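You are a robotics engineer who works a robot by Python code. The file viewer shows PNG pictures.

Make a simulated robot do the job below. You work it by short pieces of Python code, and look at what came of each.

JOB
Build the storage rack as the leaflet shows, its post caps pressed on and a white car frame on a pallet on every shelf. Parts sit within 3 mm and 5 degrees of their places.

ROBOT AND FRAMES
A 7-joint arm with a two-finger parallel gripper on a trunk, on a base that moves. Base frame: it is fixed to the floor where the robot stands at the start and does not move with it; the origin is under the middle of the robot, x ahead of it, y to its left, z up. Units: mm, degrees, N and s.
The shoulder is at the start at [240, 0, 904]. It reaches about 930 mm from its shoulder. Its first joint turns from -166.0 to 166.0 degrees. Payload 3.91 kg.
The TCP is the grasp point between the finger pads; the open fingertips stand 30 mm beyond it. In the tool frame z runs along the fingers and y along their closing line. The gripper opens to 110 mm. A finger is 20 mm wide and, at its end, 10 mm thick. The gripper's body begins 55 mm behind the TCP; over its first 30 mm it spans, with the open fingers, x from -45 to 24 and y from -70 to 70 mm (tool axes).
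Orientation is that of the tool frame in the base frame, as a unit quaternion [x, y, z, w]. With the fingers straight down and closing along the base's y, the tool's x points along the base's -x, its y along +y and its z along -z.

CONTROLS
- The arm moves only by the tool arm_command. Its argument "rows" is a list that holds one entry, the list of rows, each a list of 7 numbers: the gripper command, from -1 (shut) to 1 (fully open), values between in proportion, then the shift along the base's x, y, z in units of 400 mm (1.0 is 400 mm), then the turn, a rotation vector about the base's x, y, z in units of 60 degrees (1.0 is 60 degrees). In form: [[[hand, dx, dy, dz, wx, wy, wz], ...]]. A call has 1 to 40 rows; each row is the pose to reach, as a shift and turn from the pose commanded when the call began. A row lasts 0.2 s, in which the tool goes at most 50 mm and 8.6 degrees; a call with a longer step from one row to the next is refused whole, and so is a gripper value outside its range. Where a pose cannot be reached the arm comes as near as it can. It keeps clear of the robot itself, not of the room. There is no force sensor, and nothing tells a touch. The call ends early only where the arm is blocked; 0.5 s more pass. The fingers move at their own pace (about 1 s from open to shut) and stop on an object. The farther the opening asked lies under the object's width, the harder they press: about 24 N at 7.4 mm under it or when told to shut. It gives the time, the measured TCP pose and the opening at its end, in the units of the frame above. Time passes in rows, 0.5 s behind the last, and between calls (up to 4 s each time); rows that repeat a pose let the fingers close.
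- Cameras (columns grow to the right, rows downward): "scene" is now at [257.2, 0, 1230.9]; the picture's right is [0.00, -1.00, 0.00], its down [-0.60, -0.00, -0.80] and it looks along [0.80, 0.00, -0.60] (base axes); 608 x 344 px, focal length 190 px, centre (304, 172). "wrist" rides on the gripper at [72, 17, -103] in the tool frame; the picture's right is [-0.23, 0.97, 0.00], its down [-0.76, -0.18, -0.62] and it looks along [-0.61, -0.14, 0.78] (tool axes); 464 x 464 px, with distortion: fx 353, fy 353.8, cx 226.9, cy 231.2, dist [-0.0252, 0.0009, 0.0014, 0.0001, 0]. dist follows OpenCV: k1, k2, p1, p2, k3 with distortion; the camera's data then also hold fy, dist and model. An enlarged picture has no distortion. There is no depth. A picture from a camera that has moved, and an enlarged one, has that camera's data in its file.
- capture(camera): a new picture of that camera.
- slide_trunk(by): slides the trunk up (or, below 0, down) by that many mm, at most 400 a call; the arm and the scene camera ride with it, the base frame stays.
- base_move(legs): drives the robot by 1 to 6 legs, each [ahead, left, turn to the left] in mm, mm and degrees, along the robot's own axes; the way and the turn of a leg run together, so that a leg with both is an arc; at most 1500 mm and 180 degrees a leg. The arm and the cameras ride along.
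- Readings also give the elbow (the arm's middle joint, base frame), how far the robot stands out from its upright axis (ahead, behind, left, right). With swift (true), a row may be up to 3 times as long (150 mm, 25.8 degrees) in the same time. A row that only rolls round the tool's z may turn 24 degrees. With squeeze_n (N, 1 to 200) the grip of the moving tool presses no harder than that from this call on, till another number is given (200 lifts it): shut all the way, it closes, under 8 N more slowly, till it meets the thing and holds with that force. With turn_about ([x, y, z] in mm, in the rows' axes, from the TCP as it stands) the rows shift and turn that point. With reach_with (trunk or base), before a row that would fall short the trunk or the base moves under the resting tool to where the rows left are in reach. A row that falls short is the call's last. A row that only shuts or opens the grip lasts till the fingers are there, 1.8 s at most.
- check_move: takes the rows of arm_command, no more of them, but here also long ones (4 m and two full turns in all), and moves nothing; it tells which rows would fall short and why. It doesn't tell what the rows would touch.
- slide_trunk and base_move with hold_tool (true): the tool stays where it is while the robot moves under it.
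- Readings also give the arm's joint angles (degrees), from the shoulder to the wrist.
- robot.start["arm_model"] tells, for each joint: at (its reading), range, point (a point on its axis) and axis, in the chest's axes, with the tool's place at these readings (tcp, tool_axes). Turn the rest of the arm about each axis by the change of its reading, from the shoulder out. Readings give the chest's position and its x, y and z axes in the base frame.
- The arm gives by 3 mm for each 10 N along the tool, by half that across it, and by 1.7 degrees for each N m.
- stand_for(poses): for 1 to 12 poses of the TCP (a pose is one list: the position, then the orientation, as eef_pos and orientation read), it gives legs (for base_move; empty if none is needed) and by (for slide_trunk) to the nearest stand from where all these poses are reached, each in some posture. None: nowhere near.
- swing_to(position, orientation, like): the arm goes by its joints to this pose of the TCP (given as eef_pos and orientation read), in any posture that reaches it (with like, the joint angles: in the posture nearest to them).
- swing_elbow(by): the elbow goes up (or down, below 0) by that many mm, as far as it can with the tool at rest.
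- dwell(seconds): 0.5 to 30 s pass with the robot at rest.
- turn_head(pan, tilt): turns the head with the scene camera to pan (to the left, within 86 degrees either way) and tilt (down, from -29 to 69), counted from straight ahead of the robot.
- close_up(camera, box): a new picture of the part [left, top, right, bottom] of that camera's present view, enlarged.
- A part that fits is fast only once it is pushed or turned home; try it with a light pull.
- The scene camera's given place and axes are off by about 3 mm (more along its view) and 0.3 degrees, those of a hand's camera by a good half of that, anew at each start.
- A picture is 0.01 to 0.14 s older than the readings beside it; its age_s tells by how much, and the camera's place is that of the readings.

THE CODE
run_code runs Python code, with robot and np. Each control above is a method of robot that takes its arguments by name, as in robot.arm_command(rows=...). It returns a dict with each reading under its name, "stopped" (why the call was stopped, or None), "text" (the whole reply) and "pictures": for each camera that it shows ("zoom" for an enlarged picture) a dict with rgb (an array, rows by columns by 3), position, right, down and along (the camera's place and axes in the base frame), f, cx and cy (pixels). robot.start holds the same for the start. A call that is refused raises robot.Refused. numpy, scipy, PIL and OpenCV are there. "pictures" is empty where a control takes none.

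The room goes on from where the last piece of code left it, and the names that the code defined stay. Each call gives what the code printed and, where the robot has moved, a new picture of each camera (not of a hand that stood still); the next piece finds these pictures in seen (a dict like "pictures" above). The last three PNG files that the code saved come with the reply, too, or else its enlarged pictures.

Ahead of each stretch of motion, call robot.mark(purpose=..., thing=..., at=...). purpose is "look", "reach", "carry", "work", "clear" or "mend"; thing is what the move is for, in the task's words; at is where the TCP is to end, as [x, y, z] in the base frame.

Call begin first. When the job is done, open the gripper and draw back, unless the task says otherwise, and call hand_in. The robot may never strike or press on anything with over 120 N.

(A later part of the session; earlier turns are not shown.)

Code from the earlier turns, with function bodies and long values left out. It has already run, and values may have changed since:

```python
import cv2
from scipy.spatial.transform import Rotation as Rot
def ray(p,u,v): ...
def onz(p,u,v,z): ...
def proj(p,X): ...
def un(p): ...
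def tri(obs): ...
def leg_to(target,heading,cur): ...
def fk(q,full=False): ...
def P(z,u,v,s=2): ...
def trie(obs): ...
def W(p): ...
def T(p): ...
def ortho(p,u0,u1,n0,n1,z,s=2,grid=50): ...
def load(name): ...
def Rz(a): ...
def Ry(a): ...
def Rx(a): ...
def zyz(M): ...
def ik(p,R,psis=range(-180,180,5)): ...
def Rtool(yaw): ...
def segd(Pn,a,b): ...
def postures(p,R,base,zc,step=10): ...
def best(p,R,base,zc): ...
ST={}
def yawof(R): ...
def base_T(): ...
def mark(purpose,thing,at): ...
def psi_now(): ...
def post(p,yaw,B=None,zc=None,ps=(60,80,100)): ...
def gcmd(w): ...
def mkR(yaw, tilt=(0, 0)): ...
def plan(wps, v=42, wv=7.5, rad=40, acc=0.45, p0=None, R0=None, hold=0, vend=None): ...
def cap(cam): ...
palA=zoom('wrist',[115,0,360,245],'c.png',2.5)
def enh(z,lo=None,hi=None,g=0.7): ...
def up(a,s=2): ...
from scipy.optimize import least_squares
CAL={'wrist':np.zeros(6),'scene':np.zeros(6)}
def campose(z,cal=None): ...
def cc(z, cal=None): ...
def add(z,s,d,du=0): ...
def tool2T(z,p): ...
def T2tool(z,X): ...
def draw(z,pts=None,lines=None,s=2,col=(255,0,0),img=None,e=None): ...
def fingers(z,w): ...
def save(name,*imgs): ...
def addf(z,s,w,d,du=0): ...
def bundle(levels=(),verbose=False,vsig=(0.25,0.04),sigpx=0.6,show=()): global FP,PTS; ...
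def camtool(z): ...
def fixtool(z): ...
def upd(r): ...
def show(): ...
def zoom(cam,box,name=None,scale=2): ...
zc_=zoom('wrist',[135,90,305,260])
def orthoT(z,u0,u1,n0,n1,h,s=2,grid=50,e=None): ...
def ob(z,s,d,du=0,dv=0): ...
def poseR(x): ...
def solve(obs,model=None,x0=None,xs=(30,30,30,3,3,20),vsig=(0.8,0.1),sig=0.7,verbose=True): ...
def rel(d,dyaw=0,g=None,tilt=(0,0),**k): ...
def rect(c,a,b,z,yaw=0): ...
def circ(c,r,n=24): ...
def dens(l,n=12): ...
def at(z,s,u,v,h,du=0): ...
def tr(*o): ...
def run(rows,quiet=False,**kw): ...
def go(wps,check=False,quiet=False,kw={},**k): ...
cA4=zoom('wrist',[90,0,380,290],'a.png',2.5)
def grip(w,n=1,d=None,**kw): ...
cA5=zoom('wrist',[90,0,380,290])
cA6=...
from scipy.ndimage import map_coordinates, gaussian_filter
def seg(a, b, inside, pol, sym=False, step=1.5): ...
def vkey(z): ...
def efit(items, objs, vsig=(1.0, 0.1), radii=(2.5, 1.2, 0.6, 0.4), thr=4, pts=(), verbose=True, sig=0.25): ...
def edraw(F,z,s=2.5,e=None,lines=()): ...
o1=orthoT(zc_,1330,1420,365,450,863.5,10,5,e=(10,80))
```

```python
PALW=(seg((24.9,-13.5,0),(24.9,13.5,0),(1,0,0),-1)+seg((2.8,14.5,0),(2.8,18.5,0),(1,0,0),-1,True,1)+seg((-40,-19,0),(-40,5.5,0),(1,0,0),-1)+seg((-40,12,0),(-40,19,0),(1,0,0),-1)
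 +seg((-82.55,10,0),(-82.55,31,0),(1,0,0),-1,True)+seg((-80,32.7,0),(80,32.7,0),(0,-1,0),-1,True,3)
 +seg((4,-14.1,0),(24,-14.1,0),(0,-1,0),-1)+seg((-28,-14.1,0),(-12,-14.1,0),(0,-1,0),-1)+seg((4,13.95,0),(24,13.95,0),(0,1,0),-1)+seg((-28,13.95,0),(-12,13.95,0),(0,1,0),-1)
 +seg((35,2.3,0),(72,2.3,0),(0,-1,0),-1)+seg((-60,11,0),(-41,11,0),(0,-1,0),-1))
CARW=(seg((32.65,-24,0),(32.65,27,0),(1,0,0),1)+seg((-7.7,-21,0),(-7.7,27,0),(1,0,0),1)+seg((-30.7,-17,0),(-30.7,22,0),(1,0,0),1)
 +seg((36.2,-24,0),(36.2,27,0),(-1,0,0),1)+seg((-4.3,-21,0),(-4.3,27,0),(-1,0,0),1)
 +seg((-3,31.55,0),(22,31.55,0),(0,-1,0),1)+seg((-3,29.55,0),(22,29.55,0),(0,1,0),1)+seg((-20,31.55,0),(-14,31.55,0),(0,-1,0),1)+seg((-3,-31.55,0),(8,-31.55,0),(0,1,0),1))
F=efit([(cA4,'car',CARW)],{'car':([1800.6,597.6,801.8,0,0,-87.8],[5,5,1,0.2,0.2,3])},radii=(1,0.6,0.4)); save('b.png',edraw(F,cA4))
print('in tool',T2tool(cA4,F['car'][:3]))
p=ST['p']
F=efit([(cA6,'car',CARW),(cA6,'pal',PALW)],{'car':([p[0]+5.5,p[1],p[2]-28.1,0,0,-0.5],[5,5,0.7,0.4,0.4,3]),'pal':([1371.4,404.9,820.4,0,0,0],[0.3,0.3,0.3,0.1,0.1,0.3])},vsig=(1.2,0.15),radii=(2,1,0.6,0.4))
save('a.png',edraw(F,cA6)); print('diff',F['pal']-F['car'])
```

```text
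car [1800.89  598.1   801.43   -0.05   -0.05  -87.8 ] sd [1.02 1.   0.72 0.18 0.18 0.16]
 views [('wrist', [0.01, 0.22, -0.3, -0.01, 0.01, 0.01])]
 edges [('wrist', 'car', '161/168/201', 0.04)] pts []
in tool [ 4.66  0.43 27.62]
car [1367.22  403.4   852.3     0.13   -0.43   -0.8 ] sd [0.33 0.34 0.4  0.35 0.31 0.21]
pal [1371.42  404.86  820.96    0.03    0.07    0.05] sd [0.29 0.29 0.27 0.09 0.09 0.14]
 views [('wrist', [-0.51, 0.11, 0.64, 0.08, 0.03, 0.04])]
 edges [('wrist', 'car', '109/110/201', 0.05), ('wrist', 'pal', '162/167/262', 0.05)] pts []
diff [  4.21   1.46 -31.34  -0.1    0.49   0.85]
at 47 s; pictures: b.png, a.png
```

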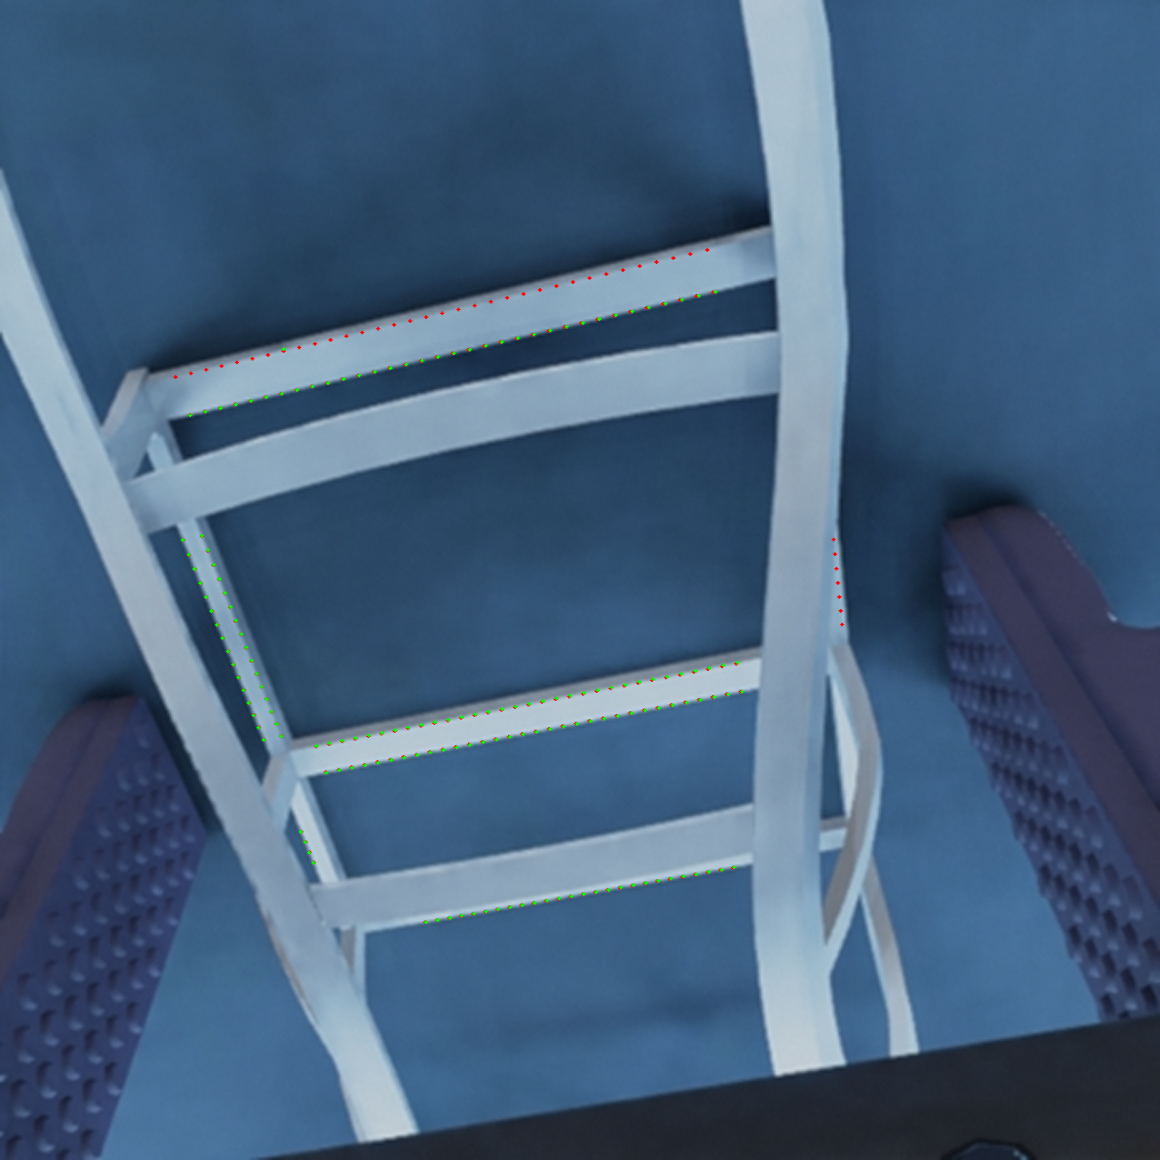

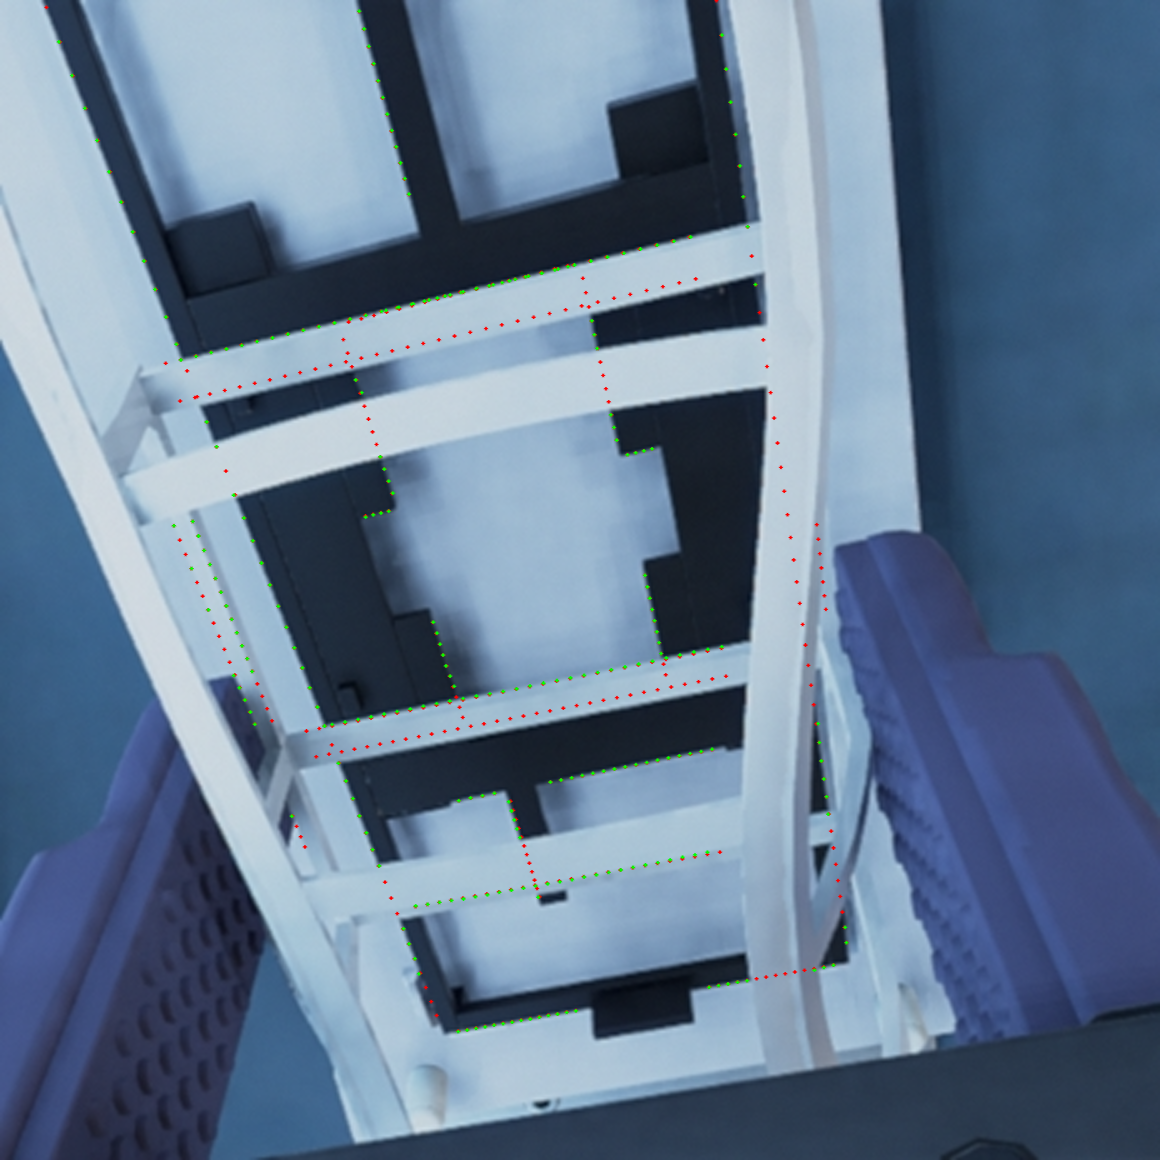

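```python
def carmodel(h):
  return (seg((32.65,-24,0),(32.65,27,0),(1,0,0),1)+seg((-7.7,-21,0),(-7.7,27,0),(1,0,0),1)+seg((-30.7,-17,0),(-30.7,22,0),(1,0,0),1)
 +seg((36.2,-24,-h),(36.2,27,-h),(-1,0,0),1)+seg((-4.3,-21,-h),(-4.3,27,-h),(-1,0,0),1)
 +seg((-3,31.55,0),(22,31.55,0),(0,-1,0),1)+seg((-3,29.55,-h),(22,29.55,-h),(0,1,0),1)+seg((-20,31.55,0),(-14,31.55,0),(0,-1,0),1)+seg((-3,-31.55,0),(8,-31.55,0),(0,1,0),1))
for h in (1.8,2.2,2.6):
    F=efit([(cA4,'car',carmodel(h))],{'car':([1800.89,598.1,801.43,0,0,-87.8],[5,5,1,0.2,0.2,3])},radii=(0.5,0.4))
CARW=carmodel(2.2)
def intool(z,x): return T2tool(z,x[:3]), z['tR'].T@poseR(x)
def fromtool(z,ih):
    R=z['tR']@ih[1]; yaw=np.degrees(np.arctan2(R[1,0],R[0,0])); rv=np.degrees(Rot.from_matrix(R@Rz(-yaw)).as_rotvec()); return np.r_[tool2T(z,ih[0]),rv[0],rv[1],yaw]
def intoolF(F,z,nm):   # object pose in the tool frame of the picture as read (view correction taken out)
    c=F['_cam'](z); c0=cc(z); A=np.c_[c['right'],c['down'],c['along']]; A0=np.c_[c0['right'],c0['down'],c0['along']]; D=A0@A.T; x=F[nm]
    return T2tool(z,c0['position']+D@(x[:3]-c['position'])), z['tR'].T@D@poseR(x)
F=efit([(cA4,'car',CARW)],{'car':([1800.89,598.1,801.43,0,0,-87.8],[5,5,1,0.2,0.2,3])},radii=(0.5,0.4)); ih4=intoolF(F,cA4,'car'); print(ih4[0])
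F=efit([(cA5,'car',CARW)],{'car':(fromtool(cA5,ih4),[5,5,1,0.2,0.2,3])},radii=(1.5,0.8,0.4)); ih=intoolF(F,cA5,'car'); print(ih[0]); save('b.png',edraw(F,cA5))
F=efit([(cA6,'car',CARW),(cA6,'pal',PALW)],{'car':(fromtool(cA6,ih),[5,5,0.7,0.4,0.4,3]),'pal':([1371.4,404.9,820.4,0,0,0],[0.3,0.3,0.3,0.1,0.1,0.3])},vsig=(1.2,0.15),radii=(1.2,0.6,0.4))
save('a.png',edraw(F,cA6)); print('diff',F['pal']-F['car'],intoolF(F,cA6,'car')[0])
```

```text
car [1800.59  597.73  801.69   -0.25   -0.06  -87.79] sd [1.02 1.   0.72 0.16 0.19 0.16]
 views [('wrist', [-0.01, -0.15, 0.22, -0.06, 0.02, 0.02])]
 edges [('wrist', 'car', '119/192/201', 0.08)] pts []
car [1800.52  597.89  801.54   -0.23   -0.05  -87.79] sd [1.01 1.   0.72 0.16 0.19 0.16]
 views [('wrist', [-0.01, -0.06, 0.09, -0.05, 0.02, 0.01])]
 edges [('wrist', 'car', '200/201/201', 0.07)] pts []
car [1800.65  598.01  801.52   -0.26   -0.06  -87.79] sd [1.02 1.   0.72 0.17 0.18 0.15]
 views [('wrist', [-0.01, -0.05, 0.08, -0.06, 0.02, 0.02])]
 edges [('wrist', 'car', '201/201/201', 0.05)] pts []
car [1800.52  597.89  801.54   -0.23   -0.05  -87.79] sd [1.01 1.   0.72 0.16 0.19 0.16]
 views [('wrist', [-0.01, -0.06, 0.09, -0.05, 0.02, 0.01])]
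 edges [('wrist', 'car', '200/201/201', 0.07)] pts []
[ 4.99  0.8  27.46]
car [1800.08  600.78  803.02   -0.39   -0.12  -87.74] sd [1.01 1.   0.72 0.16 0.19 0.16]
 views [('wrist', [0.03, 0.23, -0.27, -0.05, 0.01, 0.01])]
 edges [('wrist', 'car', '197/198/201', 0.07)] pts []
[ 5.37  0.05 28.23]
car [1367.4   402.95  854.72    0.28   -1.59   -0.86] sd [0.32 0.33 0.37 0.34 0.3  0.21]
pal [1371.42  404.86  820.54    0.02    0.05    0.04] sd [0.29 0.29 0.27 0.09 0.09 0.14]
 views [('wrist', [-0.45, -0.37, 1.12, 0.03, 0.01, 0.03])]
 edges [('wrist', 'car', '148/157/201', 0.06), ('wrist', 'pal', '163/165/262', 0.05)] pts []
diff [  4.02   1.91 -34.18  -0.26   1.64   0.9 ] [ 5.73 -0.38 27.46]
at 47 s; pictures: b.png, a.png
```

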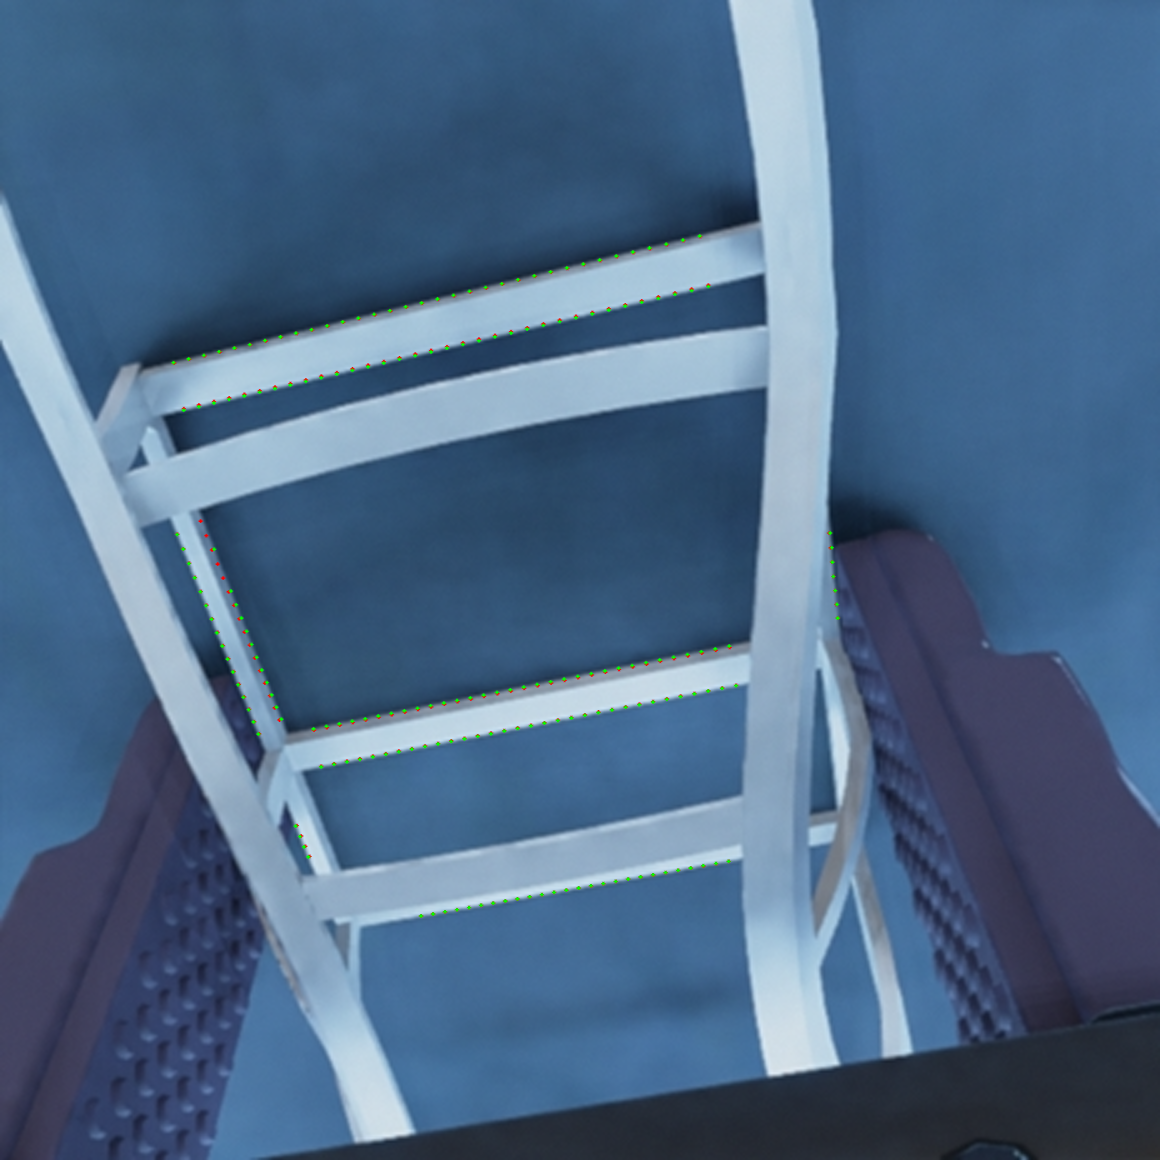

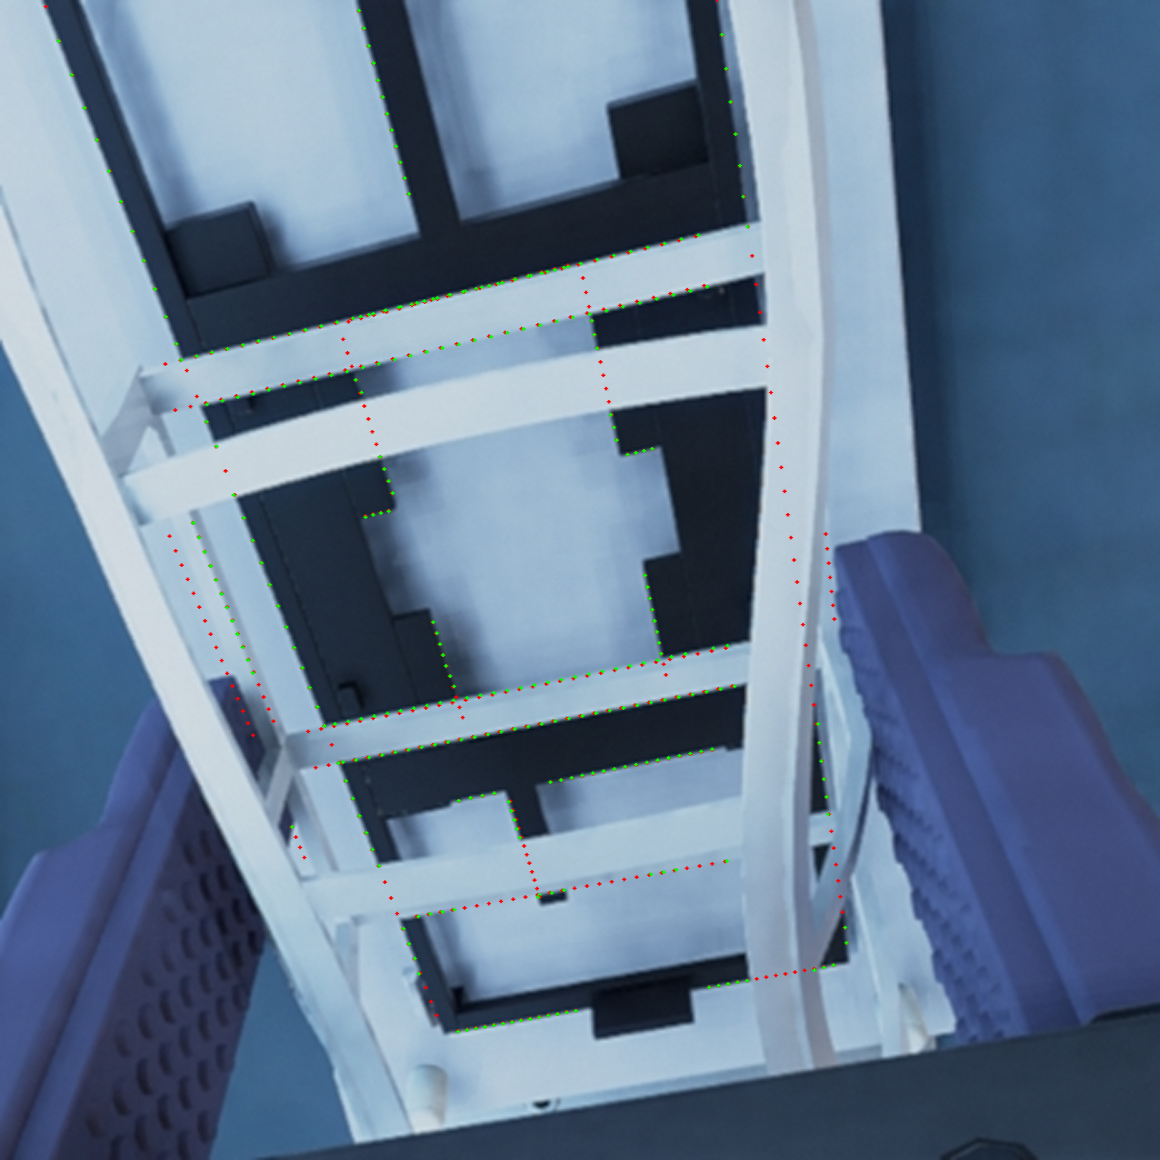

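```python
CARW=carmodel(2.5)
F=efit([(cA5,'car',CARW)],{'car':(fromtool(cA5,ih),[5,5,1,0.2,0.2,3])},radii=(0.6,0.4)); ih=intoolF(F,cA5,'car'); print(ih[0])
def need(z,F,nm,ih,off=(0,0,0)):
    tg=intoolF(F,z,nm); a=fromtool(z,(tg[0]+tg[1]@np.array(off,float),tg[1])); b=fromtool(z,ih); d=a-b; d[5]=(d[5]+180)%360-180; print('need',d); return d
PAL1=np.array([1371.4,404.9,820.4,0,0,0])
F=efit([(cA6,'pal',PALW)],{'pal':(PAL1,[0.3,0.3,0.3,0.1,0.1,0.3])},vsig=(1.2,0.15),radii=(1.2,0.6,0.4))
d=need(cA6,F,'pal',ih,(0,0,2.5))
go([rel([d[0],d[1],(d[2]+5)*0.6],d[5]),rel([d[0],d[1],d[2]+5],d[5])],v=20,rad=8)
cA7=zoom('wrist',[90,0,380,290]); cS7=zoom('scene',[252,205,353,262],'b.png',3)
F=efit([(cA7,'pal',PALW)],{'pal':(PAL1,[0.3,0.3,0.3,0.1,0.1,0.3])},vsig=(1.2,0.15),radii=(2,1.2,0.6,0.4))
d=need(cA7,F,'pal',ih,(0,0,2.5)); save('a.png',edraw(F,cA7))
```

```text
car [1800.09  600.77  802.62   -0.55   -0.15  -87.75] sd [1.01 1.   0.71 0.16 0.18 0.15]
 views [('wrist', [-0.0, -0.01, 0.01, -0.02, 0.01, 0.01])]
 edges [('wrist', 'car', '201/201/201', 0.04)] pts []
[ 5.32  0.08 28.24]
pal [1371.43  404.87  820.47    0.02    0.03    0.04] sd [0.29 0.29 0.29 0.09 0.09 0.14]
 views [('wrist', [-0.42, -0.27, 1.21, 0.07, -0.0, 0.02])]
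 edges [('wrist', 'pal', '163/165/262', 0.05)] pts []
need [  4.43   2.38 -30.9   -0.25   1.09   0.91]
t 47.9 p [1367.54  405.8   857.33] eef [1367.98  407.41  858.7 ] yaw -179.68 zaxis deg [0.21 0.16] w 62.4 | q [-68.  92. 104. 134.  98.  78.  26.] elb [1066.  221. 1140.] chest z 1133.5 stopped None
   meas-cmd [-2.85 -0.72 -2.61] eef-cmd [-2.41  0.89 -1.25] rot [ 0.16 -0.06 -0.16]
pal [1371.43  404.87  820.45   -0.     -0.01    0.  ] sd [0.29 0.29 0.29 0.1  0.09 0.14]
 views [('wrist', [-0.31, -0.04, 1.02, -0.03, -0.02, -0.0])]
 edges [('wrist', 'pal', '145/147/262', 0.04)] pts []
need [-0.96 -1.46 -5.38 -0.32  0.9   0.07]
at 48 s; pictures: scene, wrist, b.png, a.png
```

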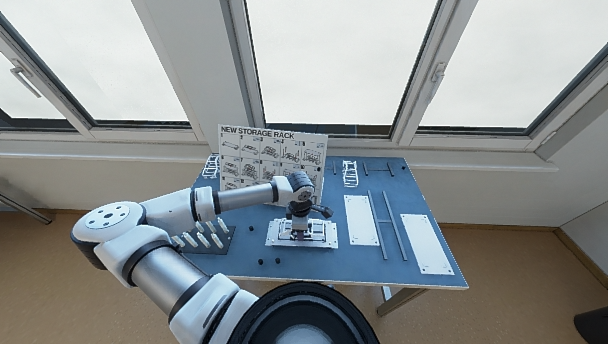

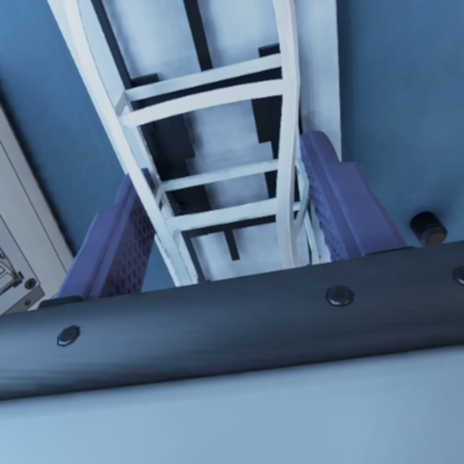

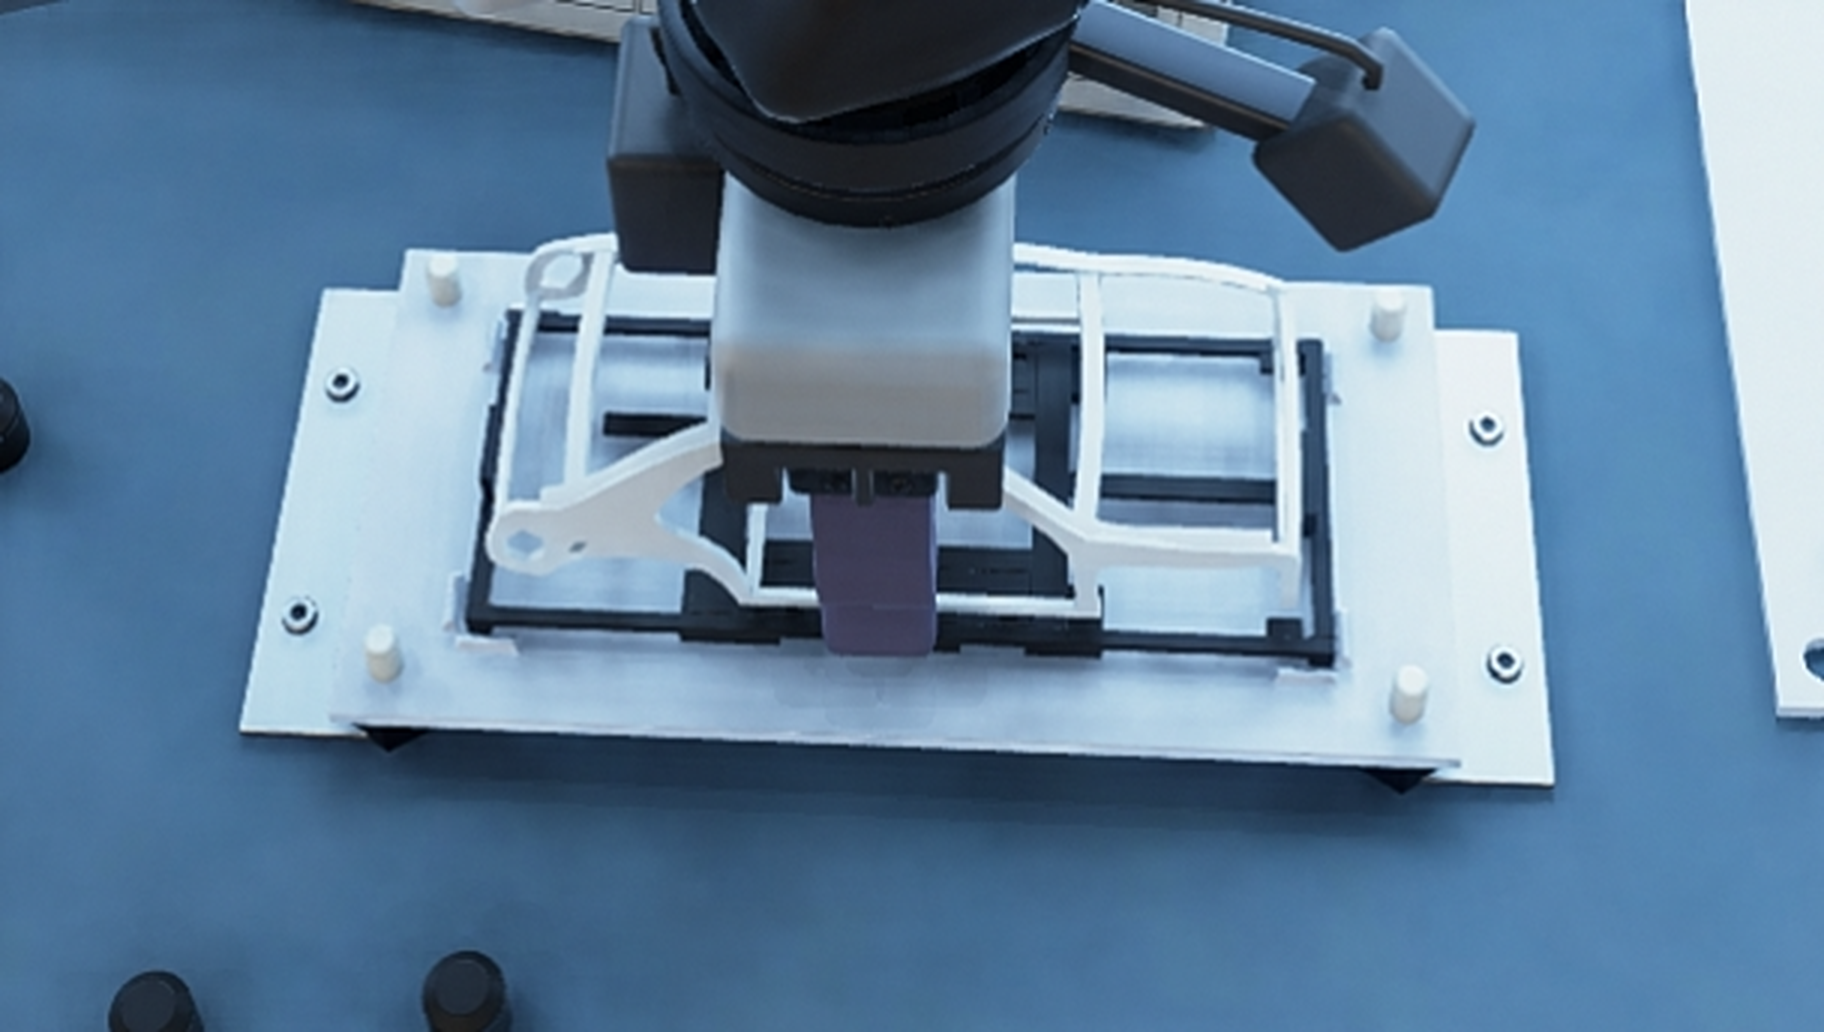

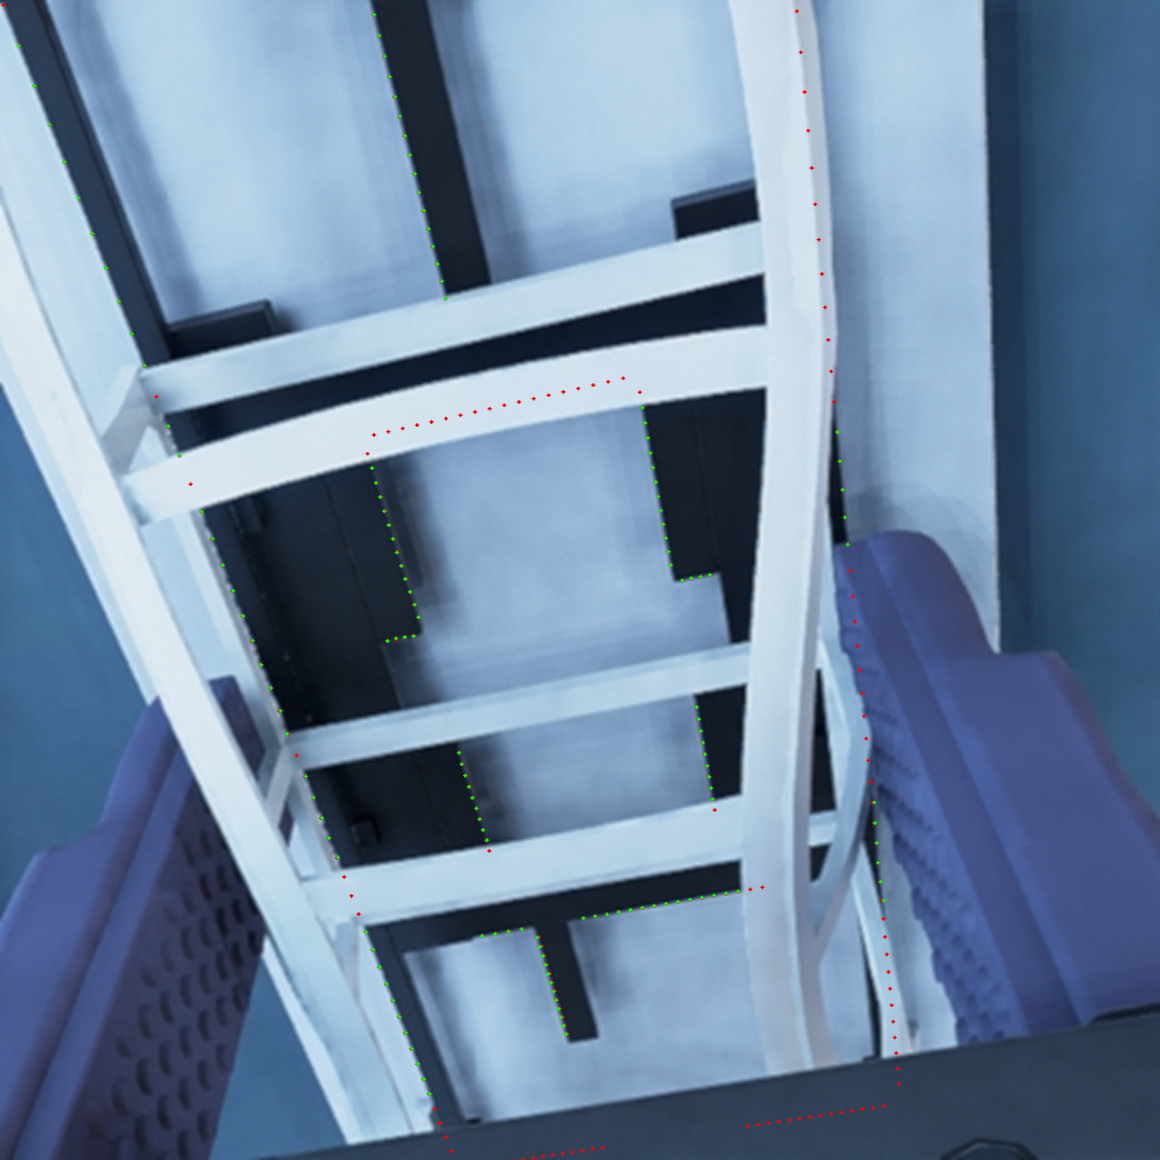

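```python
go([rel([d[0],d[1],-2.8],d[5],tilt=(-0.15,0.4))],v=8)
cA8=zoom('wrist',[90,0,380,290])
F=efit([(cA8,'pal',PALW)],{'pal':(PAL1,[0.3,0.3,0.3,0.1,0.1,0.3])},vsig=(1.2,0.15),radii=(2,1.2,0.6,0.4))
d=need(cA8,F,'pal',ih,(0,0,2.5)); save('a.png',edraw(F,cA8))
```

```text
t 48.5 p [1366.62  406.48  856.29] eef [1367.6  405.4  856.4] yaw -179.01 zaxis deg [-0.32  0.08] w 62.4 | q [-68.  92. 104. 134.  98.  78.  25.] elb [1066.  221. 1140.] chest z 1133.5 stopped None
   meas-cmd [-2.82  1.42 -0.85] eef-cmd [-1.84  0.34 -0.75] rot [0.23 0.07 0.44]
pal [1371.42  404.92  820.5     0.      0.01    0.11] sd [0.29 0.29 0.29 0.1  0.09 0.14]
 views [('wrist', [0.32, -0.79, 1.51, 0.03, -0.0, 0.03])]
 edges [('wrist', 'pal', '126/127/262', 0.04)] pts []
need [-0.05 -1.36 -3.31 -0.2   0.44 -0.48]
at 49 s; pictures: scene, wrist, a.png
```

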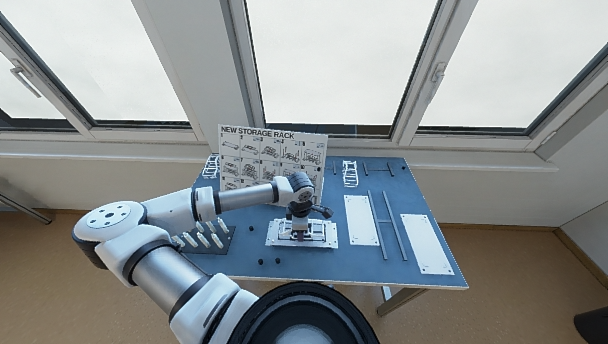

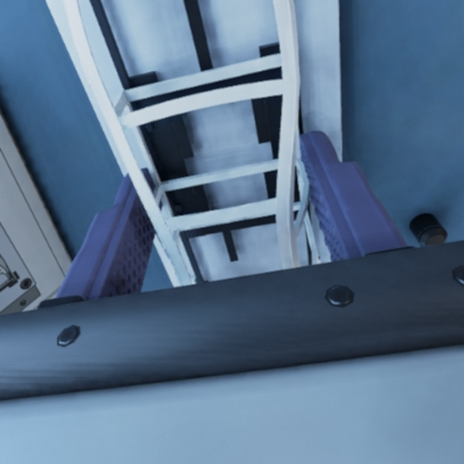

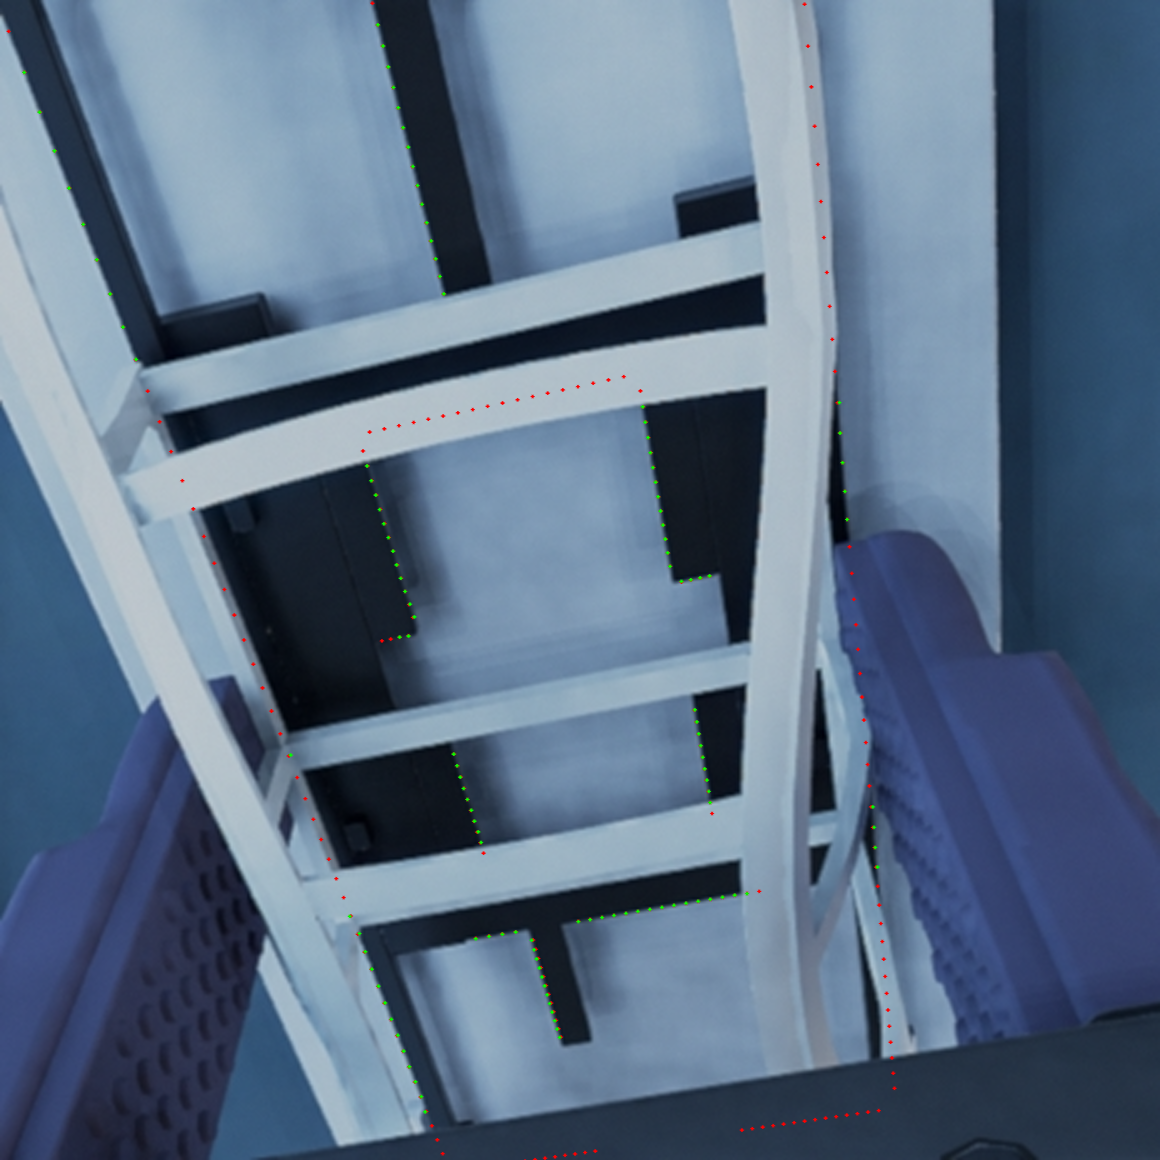

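```python
QLOG=[]
def look_pal(P0,ih,name='a.png',off=(0,0,2.5)):
    z=zoom('wrist',[90,0,380,290])
    F=efit([(z,'pal',PALW)],{'pal':(P0,[0.3,0.3,0.3,0.1,0.1,0.3])},vsig=(1.2,0.15),radii=(2,1.2,0.6,0.4),verbose=False)
    print('inliers',(abs(F['_er'][0])<0.25).sum(),len(F['_er'][0]))
    d=need(z,F,'pal',ih,off); 
    if name: save(name,edraw(F,z))
    return d
print(ST['r']['joint angles'])
go([rel([0,-1.3,-0.9],-0.4)],v=8)
print(ST['r']['joint angles'])
d=look_pal(PAL1,ih)
```

```text
[-67.5, 92.2, 104.1, 133.9, 98.5, 78.5, 24.8]
t 49.2 p [1366.39  402.48  857.07] eef [1367.01  403.14  856.  ] yaw -179.60 zaxis deg [-0.23  0.06] w 62.4 | q [-68.  92. 104. 134.  99.  78.  25.] elb [1070.  219. 1139.] chest z 1133.5 stopped None
   meas-cmd [-3.05 -1.28  0.82] eef-cmd [-2.42 -0.62 -0.25] rot [ 0.21 -0.02  0.25]
[-67.6, 92.2, 104.3, 134.3, 98.7, 78.4, 25.1]
inliers 122 125
need [-0.19  0.78 -2.74 -0.18  0.51  0.04]
at 49 s; pictures: scene, wrist, a.png
```

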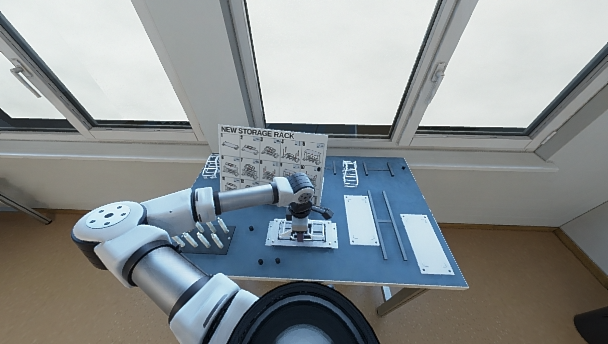

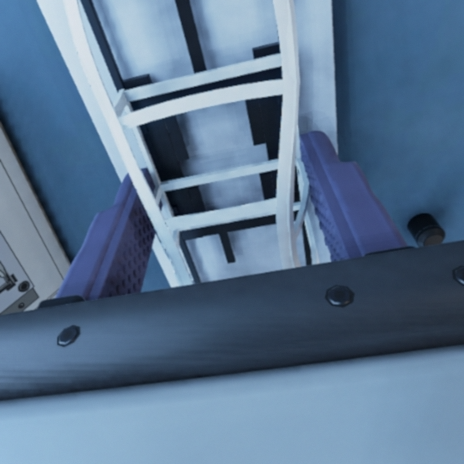

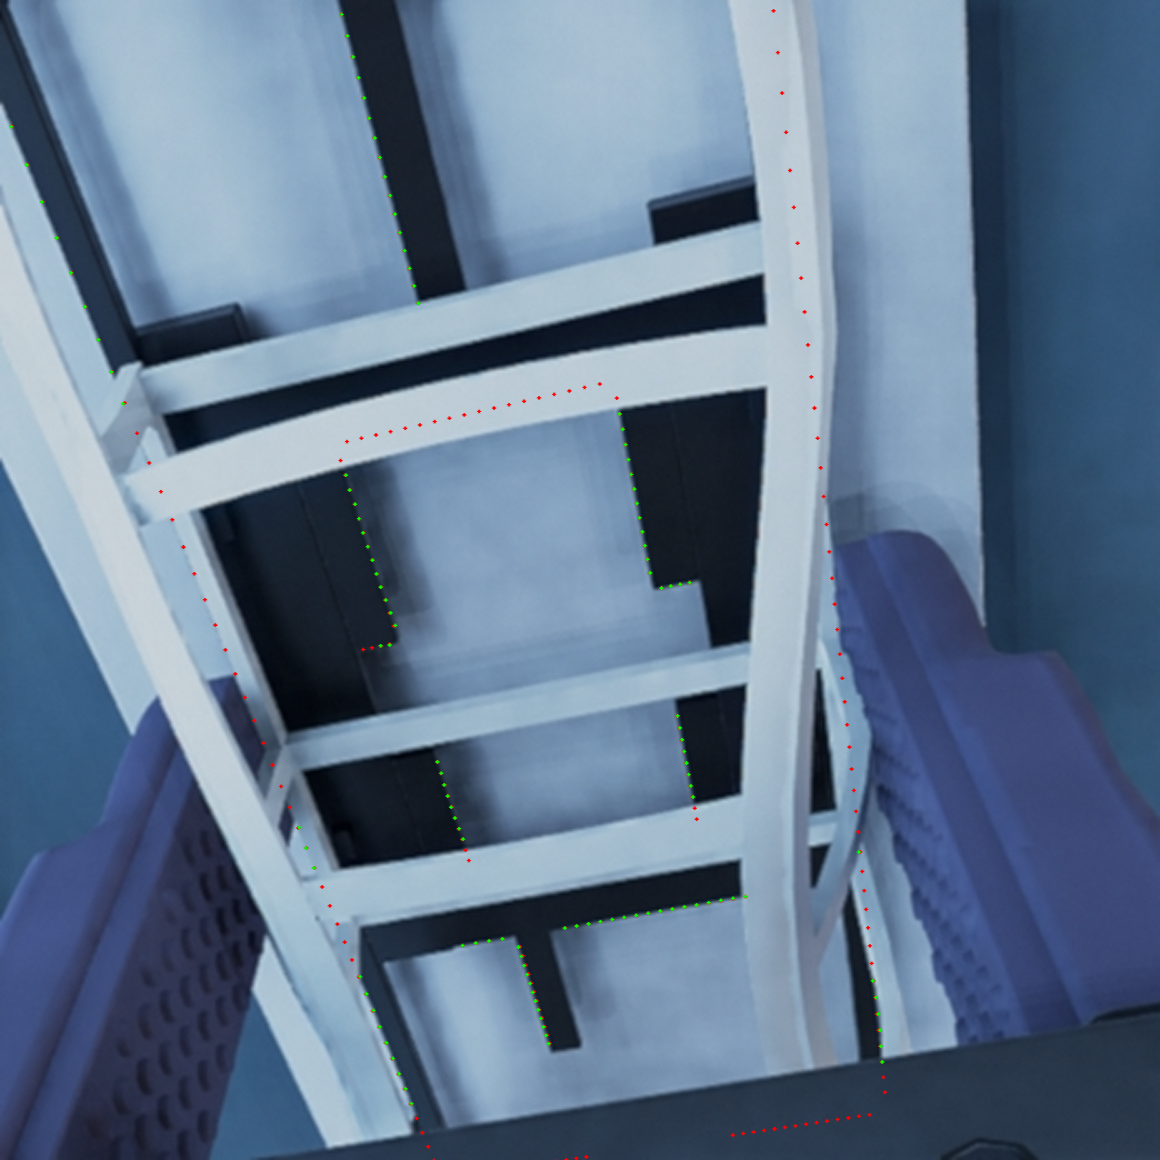

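```python
def steps(ds,g=None,quiet=False,**kw):
    g=ST['g'] if g is None else g
    r=run([[gcmd(g),*[float(v) for v in W(d_[:3])/400],*([0,0,0] if len(d_)==3 else [0,0,float(d_[3])/60])] for d_ in ds],quiet,**kw); ST['g']=g; return r
steps([(-0.2,0.75,-0.6),(-0.2,0.75,-1.6),(-0.2,0.75,-3.2)])
print(ST['r']['joint angles'])
d=look_pal(PAL1,ih)
cS8=zoom('scene',[252,205,353,262],'b.png',3)
```

```text
t 50.1 p [1366.13  403.59  853.97] eef [1367.76  402.9   855.5 ] yaw -179.46 zaxis deg [-0.2   0.54] w 62.4 | q [-68.  92. 104. 134.  99.  78.  25.] elb [1066.  220. 1137.] chest z 1133.8 stopped None
   meas-cmd [-3.1  -0.93  0.92] eef-cmd [-1.48 -1.62  2.45] rot [ 0.69 -0.05  0.39]
[-67.7, 92.1, 104.5, 134.5, 99.4, 78.1, 24.7]
inliers 125 132
need [-0.24  0.94 -1.78 -0.65  0.52 -0.15]
at 50 s; pictures: scene, wrist, a.png, b.png
```

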